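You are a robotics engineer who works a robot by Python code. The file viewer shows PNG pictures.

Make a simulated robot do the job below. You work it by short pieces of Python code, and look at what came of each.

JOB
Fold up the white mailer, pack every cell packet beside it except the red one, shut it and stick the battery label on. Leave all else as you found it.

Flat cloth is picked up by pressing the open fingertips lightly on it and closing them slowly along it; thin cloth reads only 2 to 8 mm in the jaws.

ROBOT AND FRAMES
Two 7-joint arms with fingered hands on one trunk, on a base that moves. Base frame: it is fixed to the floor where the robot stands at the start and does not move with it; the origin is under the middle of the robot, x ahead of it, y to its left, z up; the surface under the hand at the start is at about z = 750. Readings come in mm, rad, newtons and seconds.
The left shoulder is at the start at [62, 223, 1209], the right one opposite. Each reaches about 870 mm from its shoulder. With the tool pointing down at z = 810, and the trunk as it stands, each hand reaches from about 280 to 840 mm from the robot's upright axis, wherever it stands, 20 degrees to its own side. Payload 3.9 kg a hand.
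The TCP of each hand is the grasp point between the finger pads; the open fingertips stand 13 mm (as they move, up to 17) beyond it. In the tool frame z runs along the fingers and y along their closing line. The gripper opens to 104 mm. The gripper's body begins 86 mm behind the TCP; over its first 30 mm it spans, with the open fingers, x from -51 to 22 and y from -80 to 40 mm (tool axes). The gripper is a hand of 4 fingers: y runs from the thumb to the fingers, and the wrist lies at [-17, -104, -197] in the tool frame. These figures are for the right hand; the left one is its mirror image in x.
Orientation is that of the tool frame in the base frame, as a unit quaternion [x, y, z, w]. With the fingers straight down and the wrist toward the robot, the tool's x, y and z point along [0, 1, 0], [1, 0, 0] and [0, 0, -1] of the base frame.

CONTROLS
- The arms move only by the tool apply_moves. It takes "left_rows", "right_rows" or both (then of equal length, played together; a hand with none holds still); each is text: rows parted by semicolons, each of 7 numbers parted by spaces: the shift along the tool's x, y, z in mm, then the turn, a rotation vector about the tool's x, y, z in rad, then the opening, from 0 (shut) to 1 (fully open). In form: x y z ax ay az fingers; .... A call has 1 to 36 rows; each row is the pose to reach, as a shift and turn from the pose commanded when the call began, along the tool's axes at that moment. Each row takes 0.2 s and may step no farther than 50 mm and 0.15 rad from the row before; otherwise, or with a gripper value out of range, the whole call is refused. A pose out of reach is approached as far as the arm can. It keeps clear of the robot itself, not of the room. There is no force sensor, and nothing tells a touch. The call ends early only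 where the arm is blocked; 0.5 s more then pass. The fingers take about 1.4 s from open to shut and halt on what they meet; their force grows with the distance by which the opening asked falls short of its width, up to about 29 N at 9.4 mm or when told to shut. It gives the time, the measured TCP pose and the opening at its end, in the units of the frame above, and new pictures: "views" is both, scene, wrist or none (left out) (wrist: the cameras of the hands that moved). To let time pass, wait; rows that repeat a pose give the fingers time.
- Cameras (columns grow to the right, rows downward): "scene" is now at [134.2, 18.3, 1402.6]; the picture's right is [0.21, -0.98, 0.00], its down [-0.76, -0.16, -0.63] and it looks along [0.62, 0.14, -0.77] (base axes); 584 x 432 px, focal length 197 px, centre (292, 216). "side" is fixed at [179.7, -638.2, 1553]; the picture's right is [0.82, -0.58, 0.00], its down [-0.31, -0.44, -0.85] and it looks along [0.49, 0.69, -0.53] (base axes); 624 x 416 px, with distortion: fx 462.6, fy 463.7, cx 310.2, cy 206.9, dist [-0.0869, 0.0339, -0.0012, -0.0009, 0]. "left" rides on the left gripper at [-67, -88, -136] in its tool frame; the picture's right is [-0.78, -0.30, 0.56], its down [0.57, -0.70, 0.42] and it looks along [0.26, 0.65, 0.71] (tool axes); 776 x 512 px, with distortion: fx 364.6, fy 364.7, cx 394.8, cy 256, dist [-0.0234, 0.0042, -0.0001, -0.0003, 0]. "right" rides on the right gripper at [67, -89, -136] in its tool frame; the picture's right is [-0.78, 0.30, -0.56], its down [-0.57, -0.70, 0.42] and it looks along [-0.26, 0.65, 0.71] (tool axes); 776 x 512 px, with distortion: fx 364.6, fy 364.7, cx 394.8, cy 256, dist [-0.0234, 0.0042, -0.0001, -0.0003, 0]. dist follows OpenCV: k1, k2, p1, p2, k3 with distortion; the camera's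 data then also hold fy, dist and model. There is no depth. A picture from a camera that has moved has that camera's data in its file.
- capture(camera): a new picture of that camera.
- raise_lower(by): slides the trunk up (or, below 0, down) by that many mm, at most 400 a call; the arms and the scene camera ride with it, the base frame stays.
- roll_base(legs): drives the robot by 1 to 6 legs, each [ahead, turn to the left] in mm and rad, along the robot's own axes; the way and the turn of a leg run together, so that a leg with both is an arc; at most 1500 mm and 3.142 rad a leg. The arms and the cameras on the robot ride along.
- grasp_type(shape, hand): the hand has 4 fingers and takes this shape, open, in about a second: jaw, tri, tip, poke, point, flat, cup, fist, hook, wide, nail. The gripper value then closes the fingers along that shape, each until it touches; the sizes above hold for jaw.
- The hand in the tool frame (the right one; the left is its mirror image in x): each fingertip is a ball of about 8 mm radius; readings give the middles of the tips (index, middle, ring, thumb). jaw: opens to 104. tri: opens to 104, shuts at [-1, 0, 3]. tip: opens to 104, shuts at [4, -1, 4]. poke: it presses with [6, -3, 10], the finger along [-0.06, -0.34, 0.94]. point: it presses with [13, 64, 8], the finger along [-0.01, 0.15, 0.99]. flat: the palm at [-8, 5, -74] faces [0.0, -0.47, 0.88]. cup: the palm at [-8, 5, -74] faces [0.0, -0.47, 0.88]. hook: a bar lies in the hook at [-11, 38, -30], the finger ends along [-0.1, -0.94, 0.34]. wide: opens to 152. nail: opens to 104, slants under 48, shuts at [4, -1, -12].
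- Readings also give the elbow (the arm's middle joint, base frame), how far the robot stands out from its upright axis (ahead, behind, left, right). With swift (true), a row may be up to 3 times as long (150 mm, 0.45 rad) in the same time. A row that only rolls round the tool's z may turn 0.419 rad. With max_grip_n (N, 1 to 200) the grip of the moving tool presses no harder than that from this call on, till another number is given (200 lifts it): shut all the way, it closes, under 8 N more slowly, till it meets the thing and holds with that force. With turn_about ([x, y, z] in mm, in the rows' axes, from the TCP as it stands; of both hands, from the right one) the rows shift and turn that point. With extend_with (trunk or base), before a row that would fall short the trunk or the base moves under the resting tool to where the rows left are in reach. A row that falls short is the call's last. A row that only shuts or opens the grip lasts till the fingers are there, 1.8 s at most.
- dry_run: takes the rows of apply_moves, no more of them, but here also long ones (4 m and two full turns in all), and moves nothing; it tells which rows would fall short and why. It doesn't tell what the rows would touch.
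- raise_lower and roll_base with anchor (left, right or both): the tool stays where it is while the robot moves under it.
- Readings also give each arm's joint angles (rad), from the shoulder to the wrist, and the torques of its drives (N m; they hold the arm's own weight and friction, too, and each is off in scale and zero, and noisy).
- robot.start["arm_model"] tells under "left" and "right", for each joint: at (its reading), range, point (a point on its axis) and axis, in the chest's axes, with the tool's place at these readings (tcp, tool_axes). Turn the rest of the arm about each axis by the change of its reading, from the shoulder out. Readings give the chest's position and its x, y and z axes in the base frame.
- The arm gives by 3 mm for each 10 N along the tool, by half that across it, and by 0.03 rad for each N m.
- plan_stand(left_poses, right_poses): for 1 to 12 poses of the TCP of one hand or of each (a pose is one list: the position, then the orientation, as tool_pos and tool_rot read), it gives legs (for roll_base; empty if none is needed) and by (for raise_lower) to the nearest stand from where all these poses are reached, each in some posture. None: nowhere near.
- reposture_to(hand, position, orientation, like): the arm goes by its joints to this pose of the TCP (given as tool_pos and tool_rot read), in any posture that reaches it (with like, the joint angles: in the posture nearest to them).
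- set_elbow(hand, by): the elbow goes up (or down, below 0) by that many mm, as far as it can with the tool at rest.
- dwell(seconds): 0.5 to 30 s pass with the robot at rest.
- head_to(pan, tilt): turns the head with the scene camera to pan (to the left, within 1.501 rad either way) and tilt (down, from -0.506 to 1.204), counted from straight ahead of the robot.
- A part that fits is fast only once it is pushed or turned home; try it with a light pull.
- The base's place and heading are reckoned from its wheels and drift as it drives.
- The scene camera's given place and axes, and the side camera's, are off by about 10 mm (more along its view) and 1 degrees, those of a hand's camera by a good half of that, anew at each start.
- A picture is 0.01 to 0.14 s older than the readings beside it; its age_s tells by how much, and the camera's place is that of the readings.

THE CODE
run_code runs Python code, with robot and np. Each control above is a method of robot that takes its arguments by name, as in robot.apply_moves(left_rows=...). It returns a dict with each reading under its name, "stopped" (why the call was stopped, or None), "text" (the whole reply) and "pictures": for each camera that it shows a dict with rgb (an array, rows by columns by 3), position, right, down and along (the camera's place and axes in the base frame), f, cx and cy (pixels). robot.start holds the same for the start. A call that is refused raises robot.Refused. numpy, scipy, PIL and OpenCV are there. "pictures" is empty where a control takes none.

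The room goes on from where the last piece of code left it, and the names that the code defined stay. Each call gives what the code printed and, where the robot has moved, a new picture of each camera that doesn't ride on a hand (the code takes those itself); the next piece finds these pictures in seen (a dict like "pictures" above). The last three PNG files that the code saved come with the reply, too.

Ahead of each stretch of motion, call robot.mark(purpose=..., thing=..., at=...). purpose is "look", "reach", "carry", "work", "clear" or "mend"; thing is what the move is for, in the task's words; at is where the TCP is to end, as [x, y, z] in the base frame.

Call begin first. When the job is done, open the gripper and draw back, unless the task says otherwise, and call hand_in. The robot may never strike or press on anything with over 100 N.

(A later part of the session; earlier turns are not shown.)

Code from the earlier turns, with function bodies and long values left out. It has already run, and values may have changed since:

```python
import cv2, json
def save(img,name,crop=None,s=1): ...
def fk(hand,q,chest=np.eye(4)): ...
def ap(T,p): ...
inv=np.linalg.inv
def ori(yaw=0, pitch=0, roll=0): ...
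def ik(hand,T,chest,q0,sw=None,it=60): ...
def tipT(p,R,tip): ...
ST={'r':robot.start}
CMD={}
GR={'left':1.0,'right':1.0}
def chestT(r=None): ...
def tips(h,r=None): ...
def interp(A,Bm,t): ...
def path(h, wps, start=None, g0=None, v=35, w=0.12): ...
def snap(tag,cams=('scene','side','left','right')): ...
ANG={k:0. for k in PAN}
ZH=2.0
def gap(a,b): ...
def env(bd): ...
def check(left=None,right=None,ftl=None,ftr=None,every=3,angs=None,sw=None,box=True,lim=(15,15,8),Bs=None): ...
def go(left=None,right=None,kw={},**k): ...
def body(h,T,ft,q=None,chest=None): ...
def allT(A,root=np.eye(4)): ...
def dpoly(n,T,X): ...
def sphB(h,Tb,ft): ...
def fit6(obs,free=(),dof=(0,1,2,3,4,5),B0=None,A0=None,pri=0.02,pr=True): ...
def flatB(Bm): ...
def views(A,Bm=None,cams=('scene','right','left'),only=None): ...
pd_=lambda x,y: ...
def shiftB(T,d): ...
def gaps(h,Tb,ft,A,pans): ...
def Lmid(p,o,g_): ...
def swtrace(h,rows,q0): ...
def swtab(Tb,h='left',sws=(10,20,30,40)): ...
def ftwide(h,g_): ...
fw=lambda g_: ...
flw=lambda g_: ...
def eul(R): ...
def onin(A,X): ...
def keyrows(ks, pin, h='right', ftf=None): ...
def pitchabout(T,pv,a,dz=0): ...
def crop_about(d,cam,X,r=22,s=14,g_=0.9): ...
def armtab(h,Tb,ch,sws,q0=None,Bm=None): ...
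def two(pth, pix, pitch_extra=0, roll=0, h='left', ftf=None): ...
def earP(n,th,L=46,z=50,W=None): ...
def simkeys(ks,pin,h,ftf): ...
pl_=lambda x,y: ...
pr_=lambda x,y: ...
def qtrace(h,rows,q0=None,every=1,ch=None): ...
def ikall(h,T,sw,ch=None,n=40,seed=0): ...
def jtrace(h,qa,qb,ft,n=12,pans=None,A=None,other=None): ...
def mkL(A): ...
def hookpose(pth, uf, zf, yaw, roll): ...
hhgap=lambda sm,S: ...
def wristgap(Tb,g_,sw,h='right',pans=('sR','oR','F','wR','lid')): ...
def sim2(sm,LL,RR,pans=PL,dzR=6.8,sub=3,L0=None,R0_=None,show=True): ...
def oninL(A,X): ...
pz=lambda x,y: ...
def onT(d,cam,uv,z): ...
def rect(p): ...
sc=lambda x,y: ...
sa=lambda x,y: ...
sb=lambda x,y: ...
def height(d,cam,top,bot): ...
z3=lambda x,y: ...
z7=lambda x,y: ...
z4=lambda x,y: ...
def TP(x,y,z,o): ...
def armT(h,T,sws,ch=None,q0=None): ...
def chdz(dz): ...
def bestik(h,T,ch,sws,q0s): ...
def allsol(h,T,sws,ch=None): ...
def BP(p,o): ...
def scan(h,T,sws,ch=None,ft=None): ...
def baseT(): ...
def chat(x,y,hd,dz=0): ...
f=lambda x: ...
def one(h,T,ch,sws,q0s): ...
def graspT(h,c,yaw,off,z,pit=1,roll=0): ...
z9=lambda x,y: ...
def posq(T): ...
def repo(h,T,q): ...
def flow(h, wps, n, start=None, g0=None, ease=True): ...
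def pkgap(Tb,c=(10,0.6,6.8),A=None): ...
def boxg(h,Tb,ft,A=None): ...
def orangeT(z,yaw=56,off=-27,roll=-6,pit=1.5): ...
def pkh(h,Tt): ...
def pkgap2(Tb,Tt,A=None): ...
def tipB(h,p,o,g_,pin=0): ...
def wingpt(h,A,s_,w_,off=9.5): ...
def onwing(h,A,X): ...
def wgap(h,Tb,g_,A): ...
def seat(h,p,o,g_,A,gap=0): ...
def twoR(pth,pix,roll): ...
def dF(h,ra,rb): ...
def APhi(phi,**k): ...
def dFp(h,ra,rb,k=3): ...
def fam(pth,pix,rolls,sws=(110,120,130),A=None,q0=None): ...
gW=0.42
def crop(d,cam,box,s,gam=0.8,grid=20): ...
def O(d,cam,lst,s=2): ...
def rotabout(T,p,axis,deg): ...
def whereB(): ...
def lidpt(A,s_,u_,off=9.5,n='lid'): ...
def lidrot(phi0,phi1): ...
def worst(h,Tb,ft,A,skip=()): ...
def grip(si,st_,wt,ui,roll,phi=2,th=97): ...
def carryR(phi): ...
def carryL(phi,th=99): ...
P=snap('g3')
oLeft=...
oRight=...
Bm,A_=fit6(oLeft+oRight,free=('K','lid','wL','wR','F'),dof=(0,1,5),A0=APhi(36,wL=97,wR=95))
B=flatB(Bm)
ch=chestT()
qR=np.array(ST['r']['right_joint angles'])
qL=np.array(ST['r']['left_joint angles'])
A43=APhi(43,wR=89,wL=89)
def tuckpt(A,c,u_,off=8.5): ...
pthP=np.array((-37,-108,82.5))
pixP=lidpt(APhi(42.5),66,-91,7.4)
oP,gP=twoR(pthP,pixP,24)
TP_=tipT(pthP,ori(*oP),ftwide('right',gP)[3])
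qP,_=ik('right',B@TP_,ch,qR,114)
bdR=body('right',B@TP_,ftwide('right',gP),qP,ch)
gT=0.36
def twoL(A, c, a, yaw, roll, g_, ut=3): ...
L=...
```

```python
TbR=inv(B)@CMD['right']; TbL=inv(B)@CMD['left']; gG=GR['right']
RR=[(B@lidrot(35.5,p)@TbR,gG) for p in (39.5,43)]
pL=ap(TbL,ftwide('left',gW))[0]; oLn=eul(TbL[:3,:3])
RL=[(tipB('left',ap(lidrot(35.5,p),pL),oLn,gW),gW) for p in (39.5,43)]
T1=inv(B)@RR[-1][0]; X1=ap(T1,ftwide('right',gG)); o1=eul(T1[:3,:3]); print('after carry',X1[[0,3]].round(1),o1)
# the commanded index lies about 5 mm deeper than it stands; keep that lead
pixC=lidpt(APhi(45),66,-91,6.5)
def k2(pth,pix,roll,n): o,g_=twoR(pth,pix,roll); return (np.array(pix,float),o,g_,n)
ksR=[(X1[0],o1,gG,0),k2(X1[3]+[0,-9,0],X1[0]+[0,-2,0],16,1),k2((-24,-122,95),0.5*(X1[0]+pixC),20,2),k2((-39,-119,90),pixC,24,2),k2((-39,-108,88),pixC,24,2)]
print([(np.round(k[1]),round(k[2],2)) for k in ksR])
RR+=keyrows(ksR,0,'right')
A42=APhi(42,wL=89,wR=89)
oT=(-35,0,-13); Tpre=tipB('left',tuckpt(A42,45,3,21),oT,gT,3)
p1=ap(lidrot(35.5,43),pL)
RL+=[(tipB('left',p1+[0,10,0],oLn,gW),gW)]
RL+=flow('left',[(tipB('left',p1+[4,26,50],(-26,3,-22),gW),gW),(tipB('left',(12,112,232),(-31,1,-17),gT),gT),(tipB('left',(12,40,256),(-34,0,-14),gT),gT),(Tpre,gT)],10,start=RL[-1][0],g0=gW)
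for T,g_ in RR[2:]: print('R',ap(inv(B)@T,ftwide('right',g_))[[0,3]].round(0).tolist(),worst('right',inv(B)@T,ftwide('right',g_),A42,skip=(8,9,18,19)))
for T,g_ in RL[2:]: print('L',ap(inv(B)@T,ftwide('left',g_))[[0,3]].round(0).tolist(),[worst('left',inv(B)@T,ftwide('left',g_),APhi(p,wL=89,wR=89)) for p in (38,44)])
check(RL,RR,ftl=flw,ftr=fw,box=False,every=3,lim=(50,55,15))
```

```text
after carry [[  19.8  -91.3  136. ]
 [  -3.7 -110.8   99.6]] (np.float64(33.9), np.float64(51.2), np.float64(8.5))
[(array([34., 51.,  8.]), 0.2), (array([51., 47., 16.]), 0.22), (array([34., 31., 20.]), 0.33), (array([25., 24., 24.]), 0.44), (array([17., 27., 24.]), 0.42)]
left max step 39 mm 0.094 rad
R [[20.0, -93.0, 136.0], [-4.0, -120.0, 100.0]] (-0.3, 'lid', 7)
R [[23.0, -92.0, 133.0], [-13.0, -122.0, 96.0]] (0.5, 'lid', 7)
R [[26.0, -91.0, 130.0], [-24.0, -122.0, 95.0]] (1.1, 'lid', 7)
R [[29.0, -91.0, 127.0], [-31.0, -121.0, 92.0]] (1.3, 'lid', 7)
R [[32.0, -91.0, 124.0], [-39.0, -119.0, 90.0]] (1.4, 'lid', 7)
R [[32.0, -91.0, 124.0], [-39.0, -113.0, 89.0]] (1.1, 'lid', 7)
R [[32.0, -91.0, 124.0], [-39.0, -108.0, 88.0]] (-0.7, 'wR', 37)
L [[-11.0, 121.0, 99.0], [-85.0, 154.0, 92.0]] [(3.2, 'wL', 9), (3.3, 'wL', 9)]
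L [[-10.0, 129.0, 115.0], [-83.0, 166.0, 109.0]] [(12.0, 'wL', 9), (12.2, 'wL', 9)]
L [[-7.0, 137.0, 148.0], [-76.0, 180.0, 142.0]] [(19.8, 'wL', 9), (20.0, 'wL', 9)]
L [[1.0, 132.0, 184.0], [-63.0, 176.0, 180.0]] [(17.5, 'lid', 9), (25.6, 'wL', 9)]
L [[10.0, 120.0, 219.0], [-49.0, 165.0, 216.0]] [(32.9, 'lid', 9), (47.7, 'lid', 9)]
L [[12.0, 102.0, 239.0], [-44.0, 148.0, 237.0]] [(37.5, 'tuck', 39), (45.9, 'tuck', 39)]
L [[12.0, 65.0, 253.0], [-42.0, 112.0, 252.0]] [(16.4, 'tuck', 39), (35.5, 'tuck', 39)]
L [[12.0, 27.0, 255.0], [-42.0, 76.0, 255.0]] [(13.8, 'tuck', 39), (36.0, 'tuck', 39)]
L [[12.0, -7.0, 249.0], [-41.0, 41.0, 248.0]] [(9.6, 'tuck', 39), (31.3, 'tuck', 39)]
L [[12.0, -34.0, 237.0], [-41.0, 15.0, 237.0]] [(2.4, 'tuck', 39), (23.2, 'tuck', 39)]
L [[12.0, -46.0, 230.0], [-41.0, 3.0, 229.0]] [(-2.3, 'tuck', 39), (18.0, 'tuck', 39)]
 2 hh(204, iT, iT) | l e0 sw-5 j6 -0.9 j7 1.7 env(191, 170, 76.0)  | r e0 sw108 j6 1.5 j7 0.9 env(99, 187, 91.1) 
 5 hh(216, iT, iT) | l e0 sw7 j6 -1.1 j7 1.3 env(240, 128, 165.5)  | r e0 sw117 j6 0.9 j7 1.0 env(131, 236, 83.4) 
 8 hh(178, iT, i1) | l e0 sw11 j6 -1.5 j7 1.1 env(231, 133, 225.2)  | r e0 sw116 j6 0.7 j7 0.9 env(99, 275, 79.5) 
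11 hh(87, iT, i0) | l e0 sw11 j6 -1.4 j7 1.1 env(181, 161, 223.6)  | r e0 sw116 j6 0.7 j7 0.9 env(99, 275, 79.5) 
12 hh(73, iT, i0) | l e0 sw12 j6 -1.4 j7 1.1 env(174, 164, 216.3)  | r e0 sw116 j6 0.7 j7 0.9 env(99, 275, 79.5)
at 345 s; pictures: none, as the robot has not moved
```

```python
RR=[(B@lidrot(35.5,p)@TbR,gG) for p in (39.5,43)]
ksR=[(X1[0],o1,gG,0),(X1[0]+[0,-4,0],(40,48,13),0.23,1),(0.5*(X1[0]+pixC)+[0,-4,0],(30,35,20),0.33,2),(pixC+[0,-2,0],(22,27,24),0.43,2),(pixC,(17,26,24),0.43,1)]
RR+=keyrows(ksR,0,'right')
for T,g_ in RR[2:]: print('R',ap(inv(B)@T,ftwide('right',g_))[[0,3]].round(0).tolist(),worst('right',inv(B)@T,ftwide('right',g_),A42,skip=(7,8,9,18,19)))
Tpre=tipB('left',tuckpt(A42,45,3,25),oT,gT,3)
RL=RL[:3]+flow('left',[(tipB('left',p1+[4,26,50],(-26,3,-22),gW),gW),(tipB('left',(12,112,234),(-31,1,-17),gT),gT),(tipB('left',(12,36,260),(-34,0,-14),gT),gT),(Tpre,gT)],10,start=RL[2][0],g0=gW)
robot.mark(purpose='reach',thing='tuck flap of the lid (left), right wall top (right thumb)',at=[float(x) for x in RL[-1][0][:3,3]])
go(RL,RR,ftl=flw,ftr=fw,box=False,every=0,lim=(50,55,15))
print(ST['r']['right_fingertips'],ST['r']['right_joint torques'])
P=snap('g4'); views(A42,B)
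```

```text
R [[20.0, -95.0, 136.0], [-8.0, -118.0, 97.0]] (0.2, 'wR', 39)
R [[23.0, -95.0, 133.0], [-16.0, -119.0, 94.0]] (1.2, 'wR', 39)
R [[26.0, -95.0, 130.0], [-24.0, -120.0, 92.0]] (1.4, 'wR', 39)
R [[29.0, -94.0, 127.0], [-31.0, -118.0, 89.0]] (1.5, 'wR', 39)
R [[32.0, -93.0, 124.0], [-38.0, -116.0, 87.0]] (3.1, 'sR', 39)
R [[32.0, -91.0, 124.0], [-41.0, -108.0, 88.0]] (-0.2, 'wR', 36)
left max step 39 mm 0.095 rad
DRY 13 ['every row is in reach']
left wide w 54.0 tcp [ -7.9 -16.2 233. ] err [ 0.   1.4 -1.5] 0.002 sw 24 clr 185 120 q [0.492, 0.0, -1.197, 1.702, -0.086, -1.414, 1.295]
   tips [[14.0, -44.7, 231.3], [26.3, -28.3, 226.0], [38.9, -10.9, 224.8], [-37.7, 3.9, 230.3]]
right wide w 67.1 tcp [  -2.1 -104.5  107.6] err [0.8 0.9 0.4] 0.004 sw 118 clr 102 518 q [0.36, 1.297, -1.367, 1.511, 0.494, 0.658, 0.876]
   tips [[33.9, -89.8, 125.2], [37.7, -108.5, 116.1], [44.0, -129.7, 110.1], [-38.9, -107.1, 87.9]]
[[10.3, 41.3, 4.0], [-10.7, 39.4, 3.6], [-33.3, 40.7, 0.3], [-0.4, -41.6, 3.4]] [7.18, 6.51, 3.68, -0.29, -0.49, 0.24, 0.0]
at 348 s; pictures: scene, side, a.png, b.png, c.png
```

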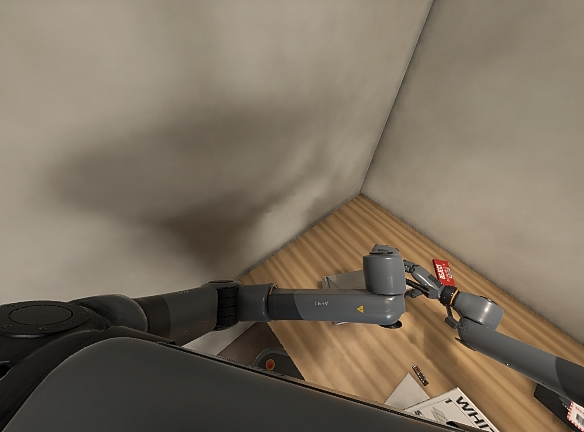

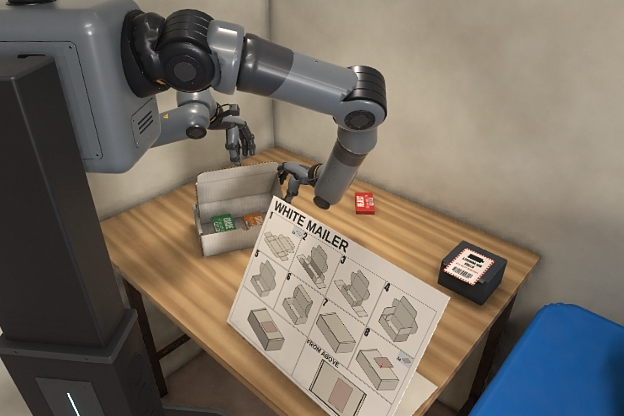

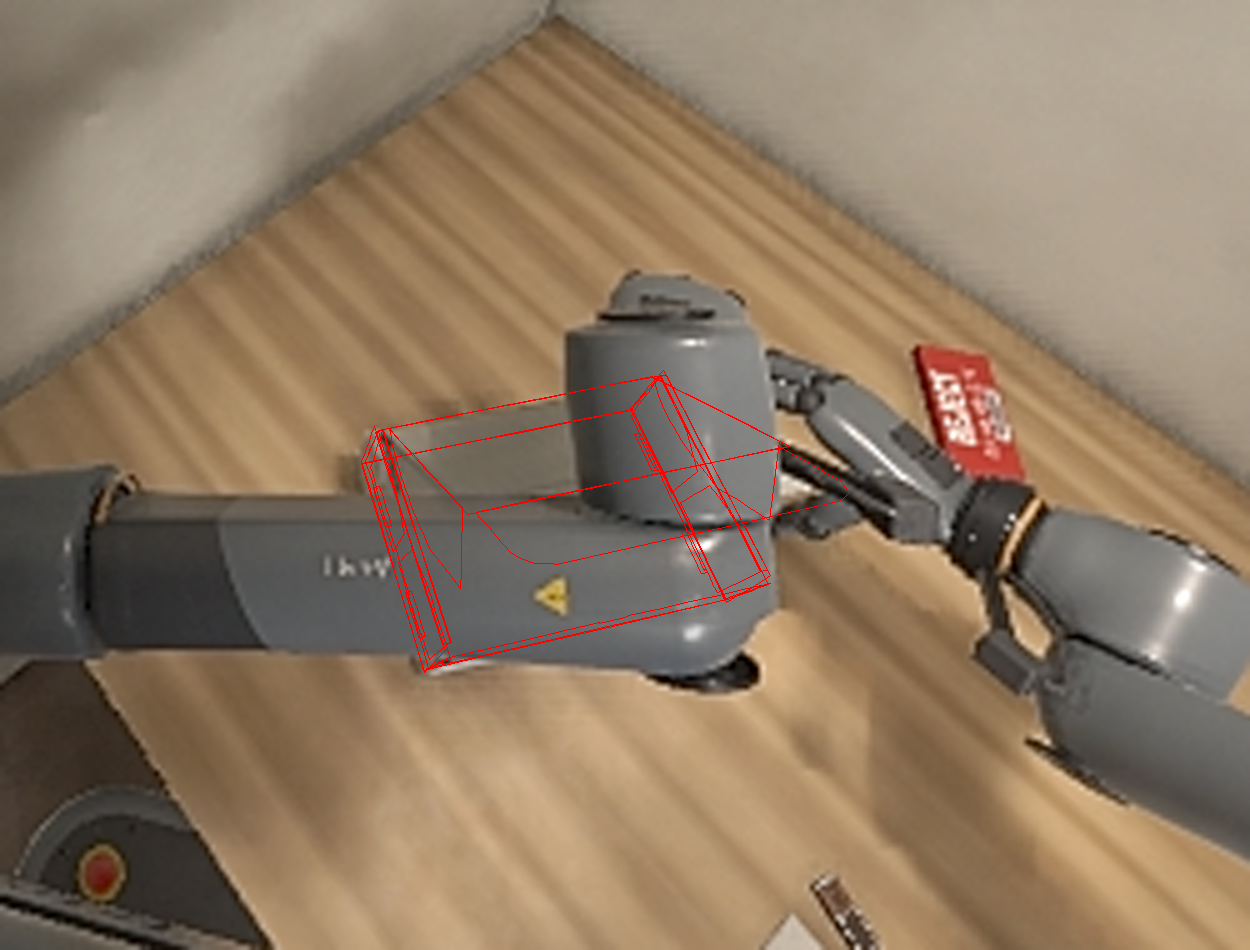

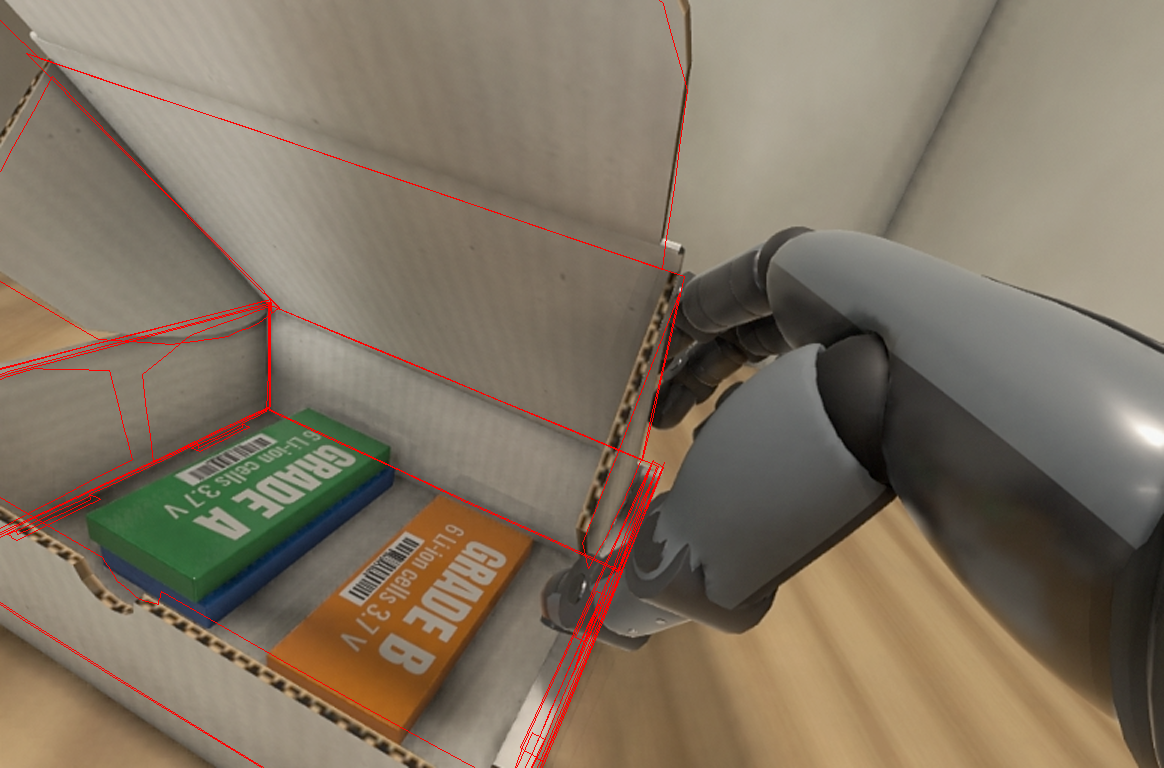

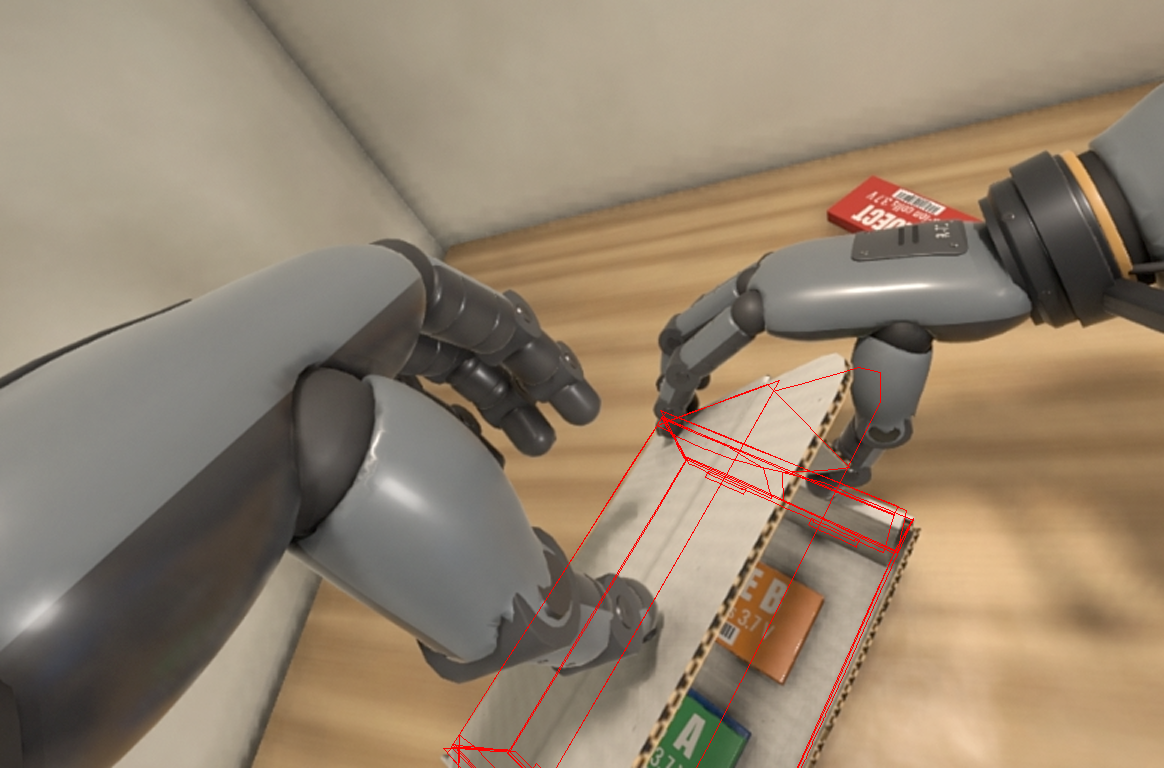

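```python
save(cv2.resize(P['left']['rgb'],None,fx=2,fy=2,interpolation=cv2.INTER_CUBIC),'a.png')
save(cv2.resize(P['right']['rgb'],None,fx=2,fy=2,interpolation=cv2.INTER_CUBIC),'b.png')
save(crop(P,'side',(160,130,320,270),7),'c.png')
```

```text
at 348 s; pictures: a.png, b.png, c.png
```

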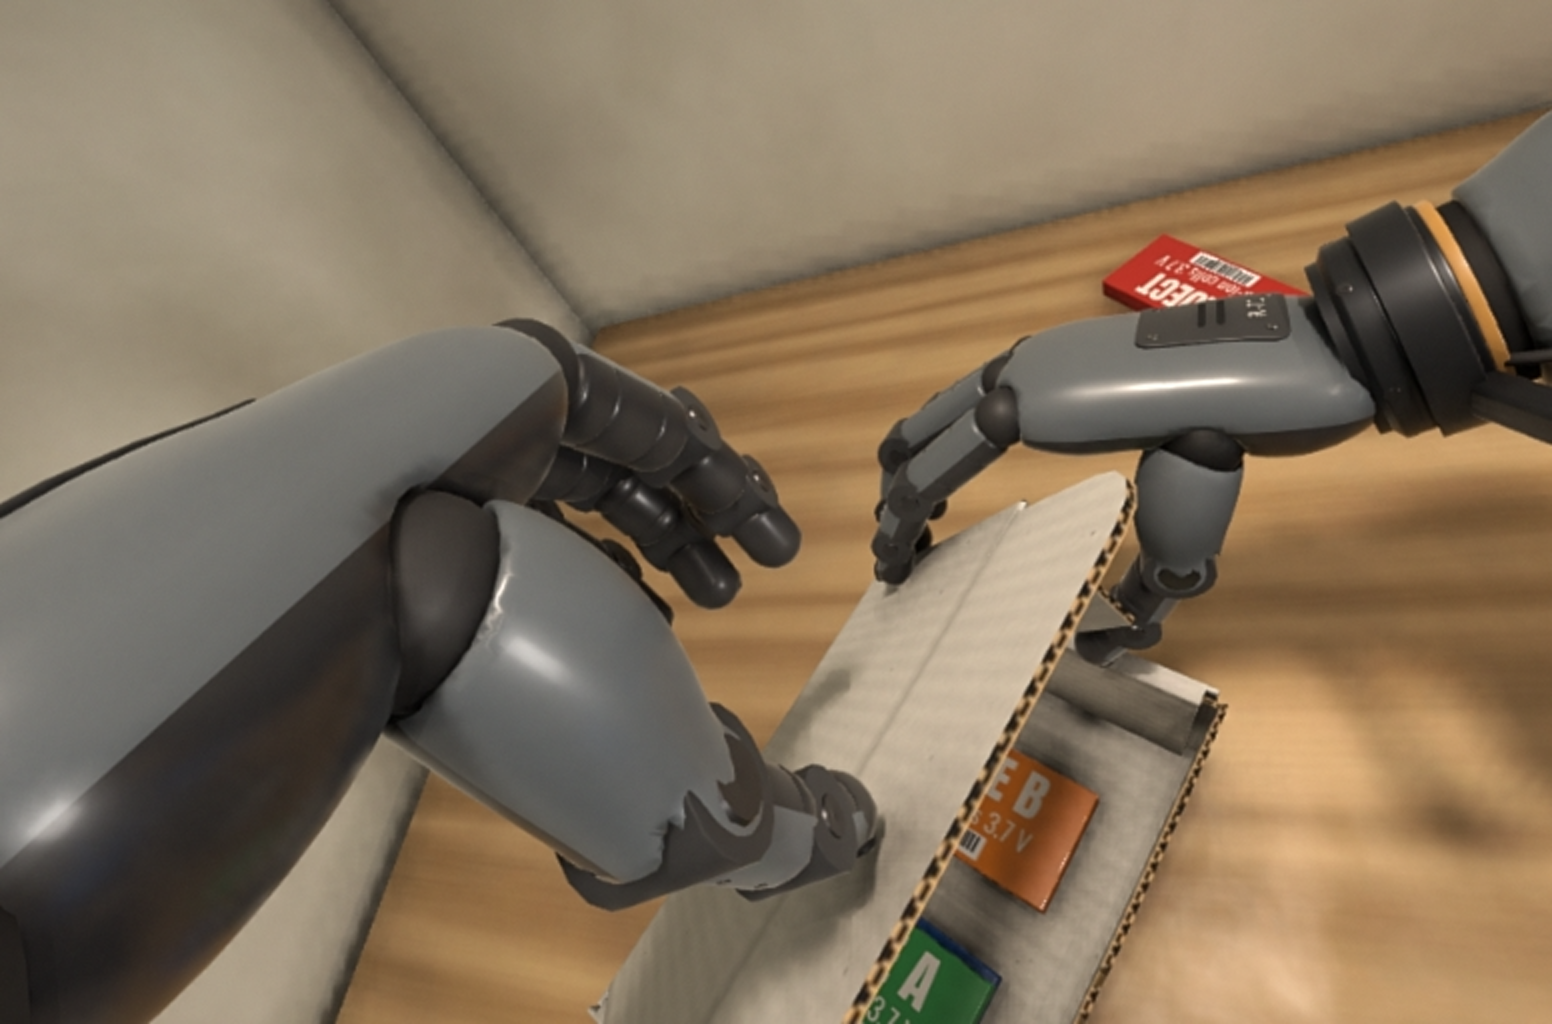

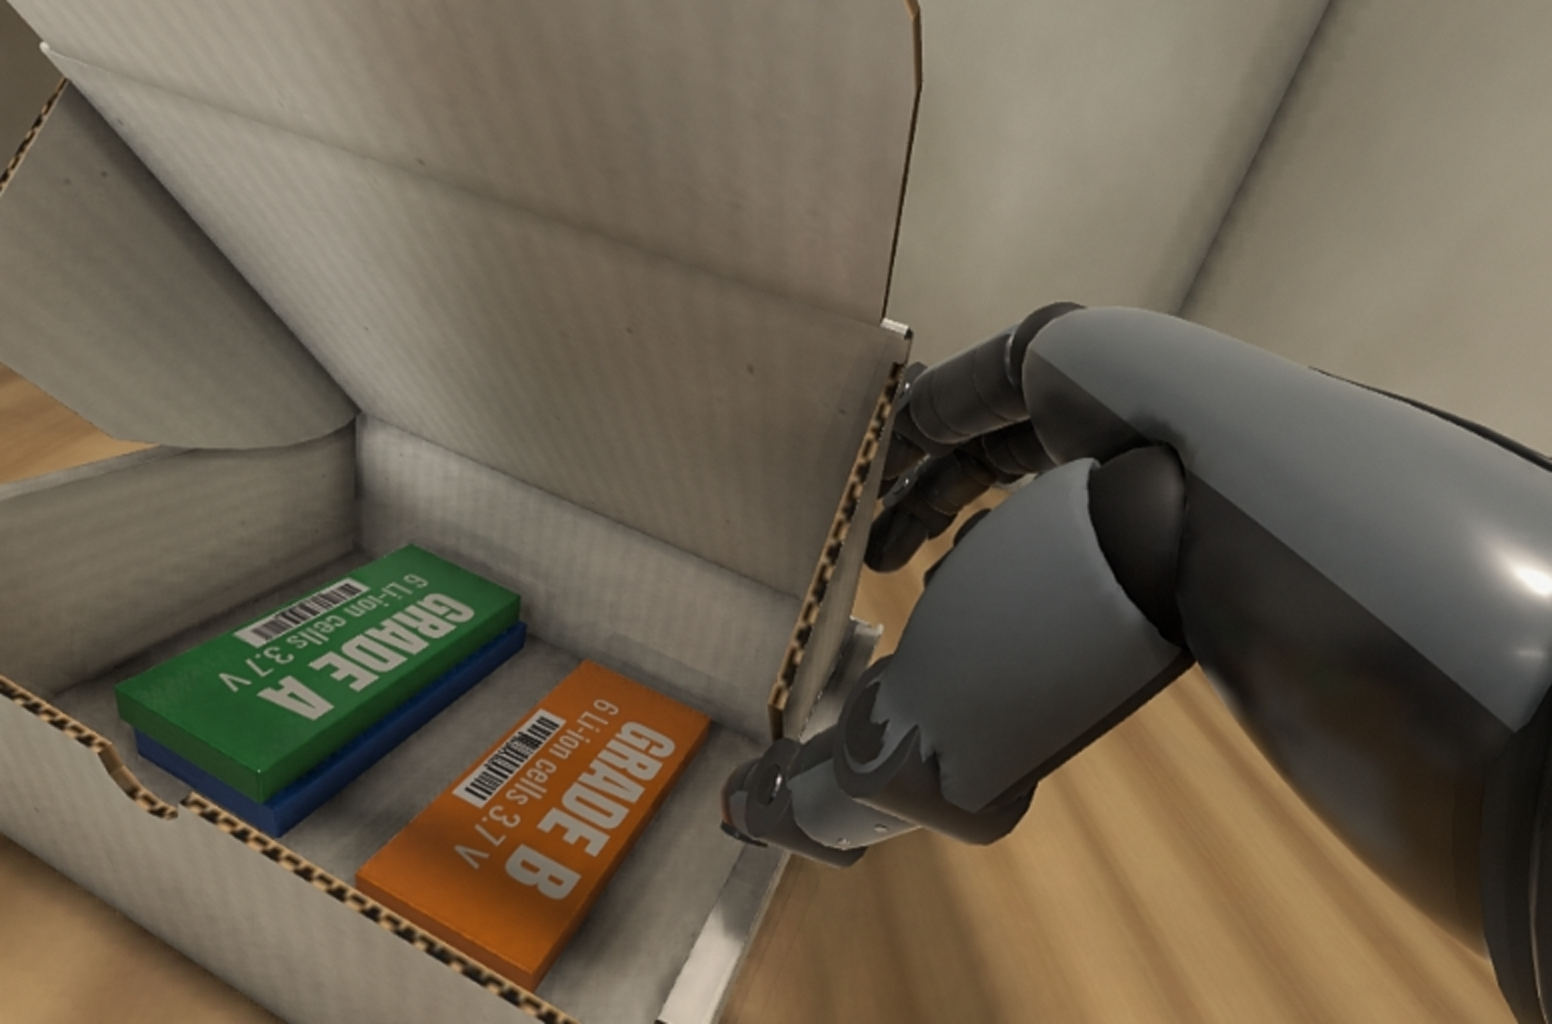

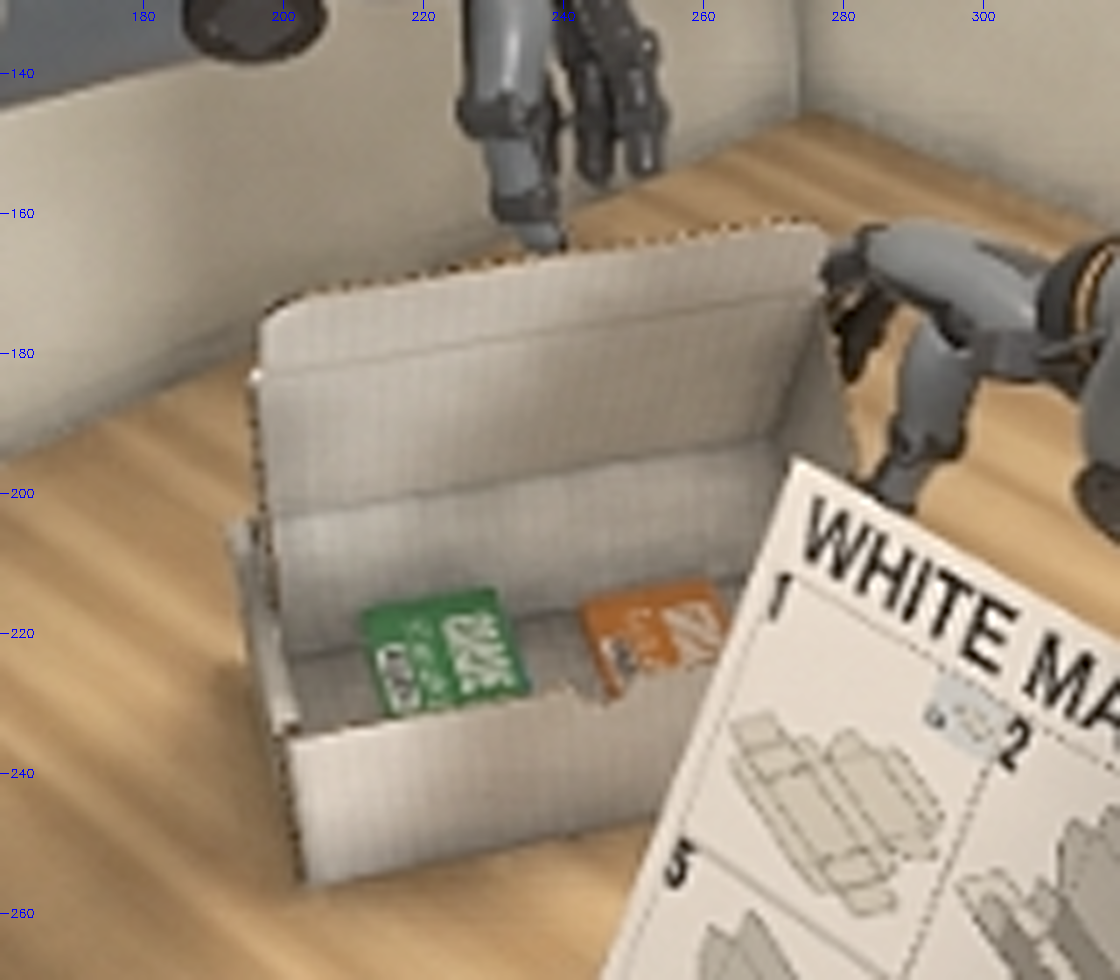

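```python
oLeft=O(P,'left',[('lid',(294,-107.5),(1024,504)),('F',(-146.5,-115.5),(1222,707)),('wR',(267,-169),(1133,624)),('tuck',(354,-97),(1127,478))])
oRight=O(P,'right',[('lid',(294,-107.5),(908,332)),('lid',(294,107.5),(45,44)),('wL',(286,107.5),(68,80)),('wL',(213,169),(108,435)),('lid',(146,107.5),(358,412)),('wR',(267,-169),(777,702)),('wR',(286,-107.5),(899,366)),('F',(-146.5,-10.5),(188,800)),('F',(-146.5,10.5),(106,748)),('floor',(75.5,110),(356,556))])
Bm,A_=fit6(oLeft+oRight,free=('K','lid','wL','wR','F','tuck'),dof=(0,1,5),A0=APhi(39,wL=89,wR=89)); print('phi',A_['K']+A_['lid']-90)
for h in ('left','right'): print(h,ap(inv(Bm),tips(h)).round(1).tolist())
print(onwing('right',A_,ap(inv(Bm),tips('right'))[3]))
L=dpoly('lid',allT(A_)['lid'],ap(inv(Bm),tips('right')))[1]; print(np.c_[L[:,0]-146.5,L[:,1],ZH-L[:,2]].round(1))
L=dpoly('tuck',allT(A_)['tuck'],ap(inv(Bm),tips('left')))[1]; print(np.c_[L[:,0]-294,L[:,1],ZH-L[:,2]].round(1))
views(A_,Bm,cams=('right','left'))
```

```text
pose [-5.3  3.   0.   0.   0.  -0.2] {'K': 88.7, 'lid': 40.7, 'wL': 87.2, 'wR': 87.8, 'F': 86.9, 'tuck': -1.8} res [ 0.5 -0.2  1.5 -2.4 -0.6 -1.9  1.9 -2.7 -0.4  1.1 -3.   1.8  0.4  0.4  0.2 -0.4  2.9 -0.8 -0.  -1.9  1.  -1.4 -2.2 -3.6 -0.5 -0.9 -0.2 -1.3]
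phi 39.322007956502375
left [[19.5, -47.6, 231.3], [31.8, -31.2, 226.0], [44.3, -13.7, 224.8], [-32.3, 0.8, 230.3]]
right [[39.6, -92.7, 125.2], [43.4, -111.4, 116.1], [49.7, -132.5, 110.1], [-33.2, -110.2, 87.9]]
[[81.3, 75.6, -0.2]]
[[  64.1  -92.7    4.3]
 [  54.6 -111.4    1.6]
 [  46.  -132.5    2.6]
 [  81.3 -110.2  -75.6]]
[[ 13.2 -47.6  55.6]
 [  1.5 -31.2  62.1]
 [ -7.  -13.7  71.4]
 [ 44.    0.8  13.9]]
at 348 s; pictures: a.png, b.png
```

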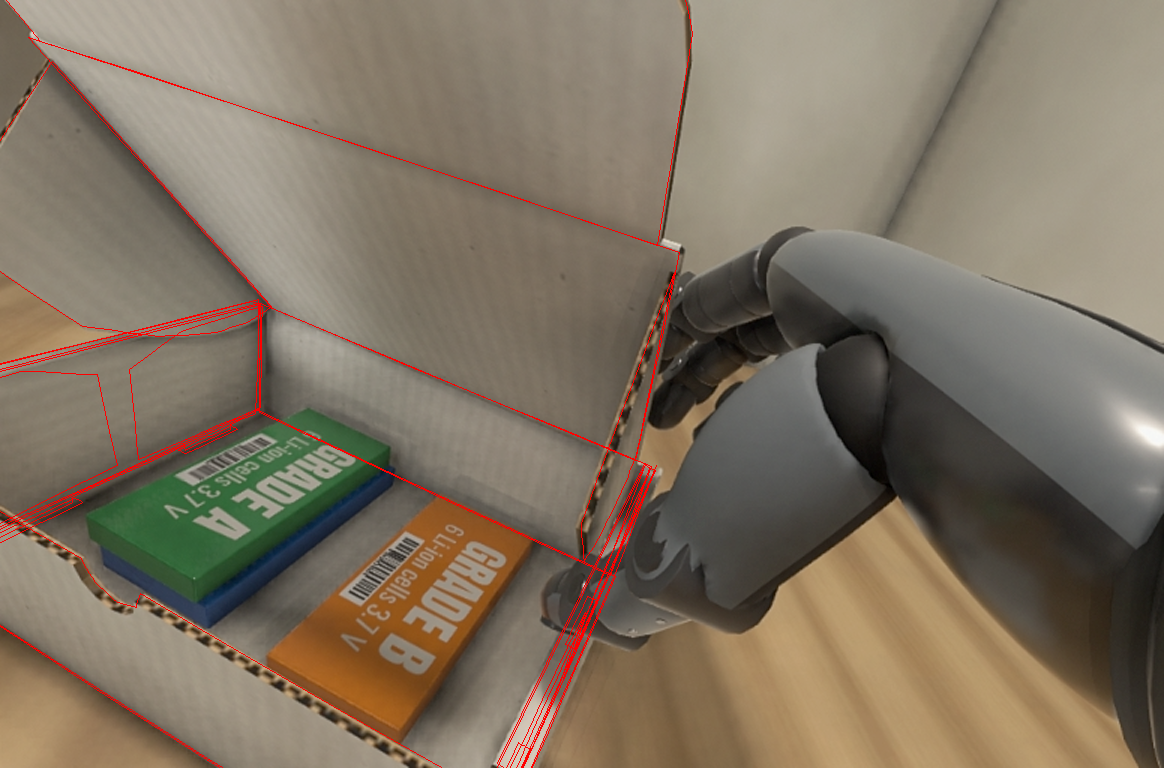

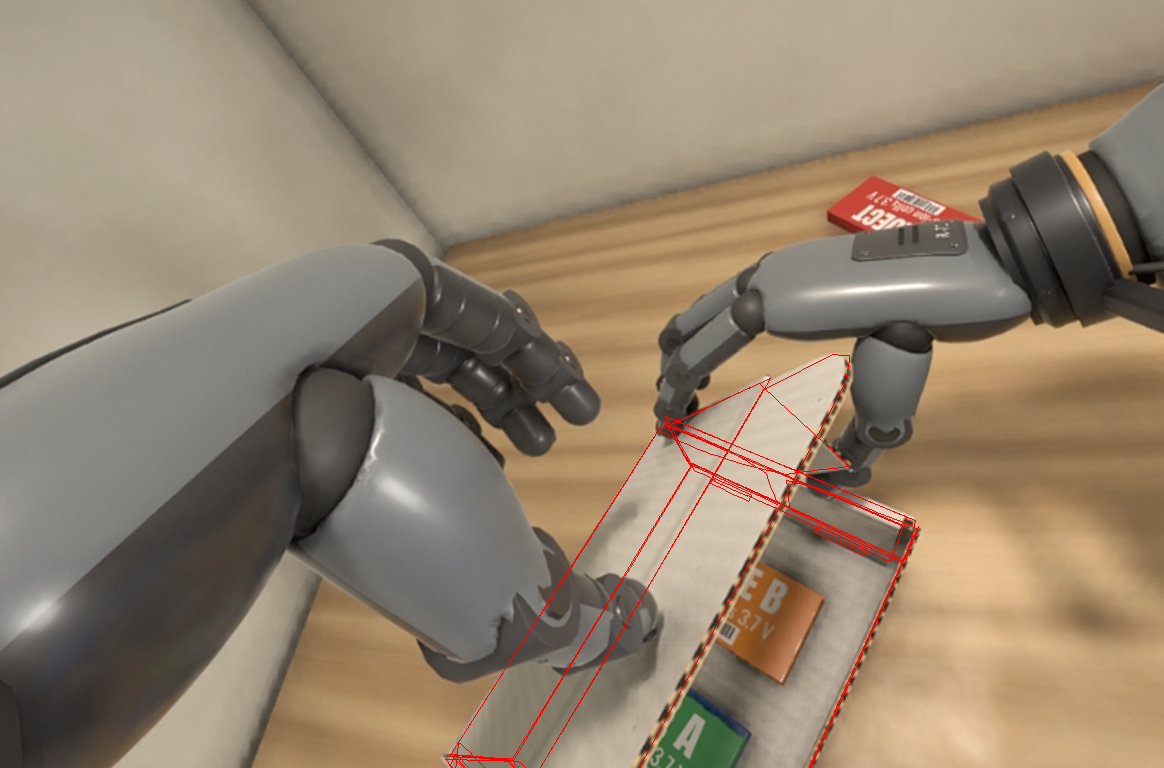

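```python
B=flatB(Bm); ANG.update({k:float(A_[k]) for k in ('K','lid','wL','wR','F')}); ANG['tuck']=0; ANG['K']=89.5; whereB()
ch=chestT(); qR=np.array(ST['r']['right_joint angles']); qL=np.array(ST['r']['left_joint angles'])
TRp=shiftB(CMD['right'],(-1,1,-13)); qP,_=ik('right',TRp,ch,qR); bdR=body('right',TRp,ftwide('right',GR['right']),qP,ch); print(env(bdR))
gT=0.45
for yaw,roll in ((-35,-13),(-30,-13)):
    q=qL.copy(); print('yaw',yaw,'roll',roll)
    for phi,th in ((45,0),(45,45),(45,60),(45,75),(45,90),(45,110),(56,108),(63,106),(68,104)):
        A=APhi(phi,tuck=th,wL=89,wR=89); p,Tb,L=twoL(A,45,6,yaw,roll,gT)
        if p<0: Tb=tipT(tuckpt(A,45,3),ori(yaw,0,roll),ftwide('left',gT)[3])
        for t in (0.33,0.66,1): q,e=ik('left',interp(fk('left',q,ch)[0],B@Tb,t),ch,q,15)
        bd=body('left',B@Tb,ftwide('left',gT),q,ch)
        print('  ',phi,th,'pitch %.0f'%p,'a',(294-L[:,0]).round(0),'gap',(ZH-L[:,2]).round(0),'e%.0f'%e,q.round(1),env(bd)[:2],gap(bd,bdR),worst('left',Tb,ftwide('left',gT),A,skip=(8,9,18,19,38,39)))
```

```text
box T [683.6 185.2] rot 61.6
(96, 276, 67.0)
yaw -35 roll -13
   45 0 pitch -36 a [19. 32. 43.] gap [ 6. 11. 20.] e0 [ 0.4 -0.1 -1.2  1.7 -0.2 -1.4  1.2] (155, 155) (67, 'iT', 'i0') (8.5, 'tuck', 37)
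   45 45 pitch -11 a [15. 28. 38.] gap [ 6. 11. 20.] e0 [ 0.3 -0.1 -1.2  1.6 -0.2 -1.3  1.3] (123, 158) (58, 'iT', 'i0') (11.5, 'tuck', 37)
   45 60 pitch -4 a [18. 30. 40.] gap [ 6. 11. 20.] e0 [ 0.3 -0.1 -1.2  1.6 -0.2 -1.3  1.3] (117, 159) (55, 'i2', 'i0') (10.6, 'tuck', 37)
   45 75 pitch 1 a [23. 36. 46.] gap [ 6. 11. 20.] e0 [ 0.3 -0.1 -1.3  1.5 -0.3 -1.2  1.3] (111, 158) (52, 'i2', 'i0') (7.0, 'lid', 7)
   45 90 pitch 5 a [32. 44. 54.] gap [ 6. 11. 20.] e0 [ 0.3 -0.  -1.3  1.5 -0.4 -1.2  1.4] (106, 157) (50, 'i2', 'i0') (6.8, 'lid', 7)
   45 110 pitch 5 a [47. 60. 69.] gap [ 6. 11. 20.] e0 [ 0.3 -0.  -1.3  1.5 -0.4 -1.1  1.4] (113, 155) (41, 'iT', 'i2') (3.1, 'tuck', 37)
   56 108 pitch 12 a [49. 62. 73.] gap [ 6.  9. 15.] e0 [ 0.3 -0.  -1.3  1.4 -0.6 -1.1  1.6] (87, 159) (46, 'iT', 'i2') (2.4, 'tuck', 37)
   63 106 pitch 17 a [50. 63. 75.] gap [ 6.  8. 12.] e0 [ 0.2 -0.  -1.4  1.3 -0.7 -1.   1.7] (76, 162) (49, 'iT', 'iT') (2.2, 'tuck', 37)
   68 104 pitch 21 a [50. 64. 75.] gap [ 6.  6. 10.] e0 [ 0.2 -0.  -1.4  1.3 -0.9 -1.   1.8] (68, 166) (52, 'iT', 'iT') (0.3, 'lid', 29)
yaw -30 roll -13
   45 0 pitch -38 a [23. 34. 45.] gap [ 6. 10. 18.] e0 [ 0.4 -0.1 -1.2  1.6 -0.2 -1.4  1.3] (155, 157) (72, 'iT', 'i0') (8.4, 'tuck', 37)
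   45 45 pitch -14 a [21. 32. 41.] gap [ 6. 10. 18.] e0 [ 0.3 -0.1 -1.2  1.6 -0.3 -1.4  1.4] (123, 161) (62, 'iT', 'i0') (11.5, 'tuck', 37)
   45 60 pitch -7 a [24. 35. 44.] gap [ 6. 10. 18.] e0 [ 0.3 -0.1 -1.3  1.6 -0.3 -1.3  1.4] (116, 161) (58, 'iT', 'i0') (10.7, 'tuck', 37)
   45 75 pitch -1 a [29. 40. 49.] gap [ 6. 10. 18.] e0 [ 0.3 -0.1 -1.3  1.5 -0.3 -1.3  1.4] (113, 161) (55, 'i2', 'i0') (8.8, 'lid', 7)
   45 90 pitch 2 a [38. 49. 58.] gap [ 6. 10. 17.] e0 [ 0.3 -0.1 -1.3  1.5 -0.3 -1.3  1.4] (110, 160) (51, 'iT', 'i1') (6.8, 'tuck', 37)
   45 110 pitch 2 a [54. 65. 73.] gap [ 6. 10. 17.] e0 [ 0.3 -0.1 -1.2  1.5 -0.3 -1.2  1.4] (117, 158) (42, 'iT', 'i2') (2.8, 'tuck', 37)
   56 108 pitch 10 a [55. 66. 76.] gap [ 6.  8. 13.] e0 [ 0.3 -0.  -1.3  1.4 -0.6 -1.2  1.6] (87, 163) (46, 'iT', 'iT') (2.3, 'tuck', 37)
   63 106 pitch 15 a [55. 67. 77.] gap [ 6.  7. 10.] e0 [ 0.3 -0.  -1.4  1.3 -0.7 -1.1  1.7] (74, 167) (49, 'iT', 'iT') (1.2, 'lid', 29)
   68 104 pitch 20 a [55. 67. 77.] gap [6. 6. 9.] e0 [ 0.2 -0.1 -1.4  1.2 -0.8 -1.1  1.9] (66, 171) (53, 'iT', 'iT') (-0.7, 'lid', 29)
at 348 s; pictures: none, as the robot has not moved
```

```python
base348=ST['r']
Tb=inv(B)@CMD['left']; p0=ap(Tb,ftwide('left',GR['left']))[3]; o0=eul(Tb[:3,:3])
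ks=[(p0,o0,GR['left'],0),(tuckpt(APhi(42,tuck=0),45,2,9),(-35,0,-12),0.45,3)]
for phi,th,pt,n in ((45,10,0,1),(45.5,28,0,1),(45.5,46,1,1),(45.5,63,3,1),(45.5,79,6,1),(45,93,9,1),(45,104,9,2)):
    ks.append((tuckpt(APhi(phi,tuck=th),45,2,7.5),(-35,pt,-11),0.45,n))
RL=keyrows(ks,3,'left'); RR=path('right',[(TRp,None,4.5)])
robot.mark(purpose='work',thing='tuck flap of the mailer lid',at=[float(x) for x in RL[-1][0][:3,3]])
go(RL,RR,ftl=flw,ftr=fw,box=False,every=0,lim=(50,55,15))
print(ST['r']['right_fingertips'],dF('right',base348,ST['r']))
A45=APhi(45,tuck=104,wL=88,wR=88)
P=snap('g5'); views(A45,B,cams=('side','right','left'))
```

```text
DRY 11 ['every row is in reach']
left wide w 69.2 tcp [-25.1 -19.6 154.7] err [-2.9  1.4  3.3] 0.007 sw 31 clr 145 114 q [0.489, 0.04, -1.426, 1.517, -0.311, -1.239, 1.587]
   tips [[3.3, -52.7, 158.4], [15.4, -34.2, 155.9], [27.8, -16.6, 153.9], [-61.8, 2.0, 145.5]]
right wide w 66.3 tcp [   2.2 -107.6  102.5] err [ 0.5 -0.1  8.3] 0.007 sw 118 clr 99 518 q [0.363, 1.271, -1.377, 1.475, 0.487, 0.672, 0.883]
   tips [[36.8, -92.8, 119.4], [42.1, -111.3, 111.0], [48.4, -132.4, 105.0], [-32.9, -108.9, 83.7]]
[[10.3, 39.8, 4.1], [-10.7, 39.4, 3.6], [-33.3, 40.7, 0.3], [0.7, -39.6, 3.8]] (array([-4.7,  1.7, -8. ]), array([-5.8, -0.8, -4.2, -0.5, -0.7, -1.7, -0.4]), array([ 0.5, -0.1, -0.6, -0.3,  0. ,  0.4,  0.2]))
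at 351 s; pictures: scene, side, a.png, b.png, c.png
```

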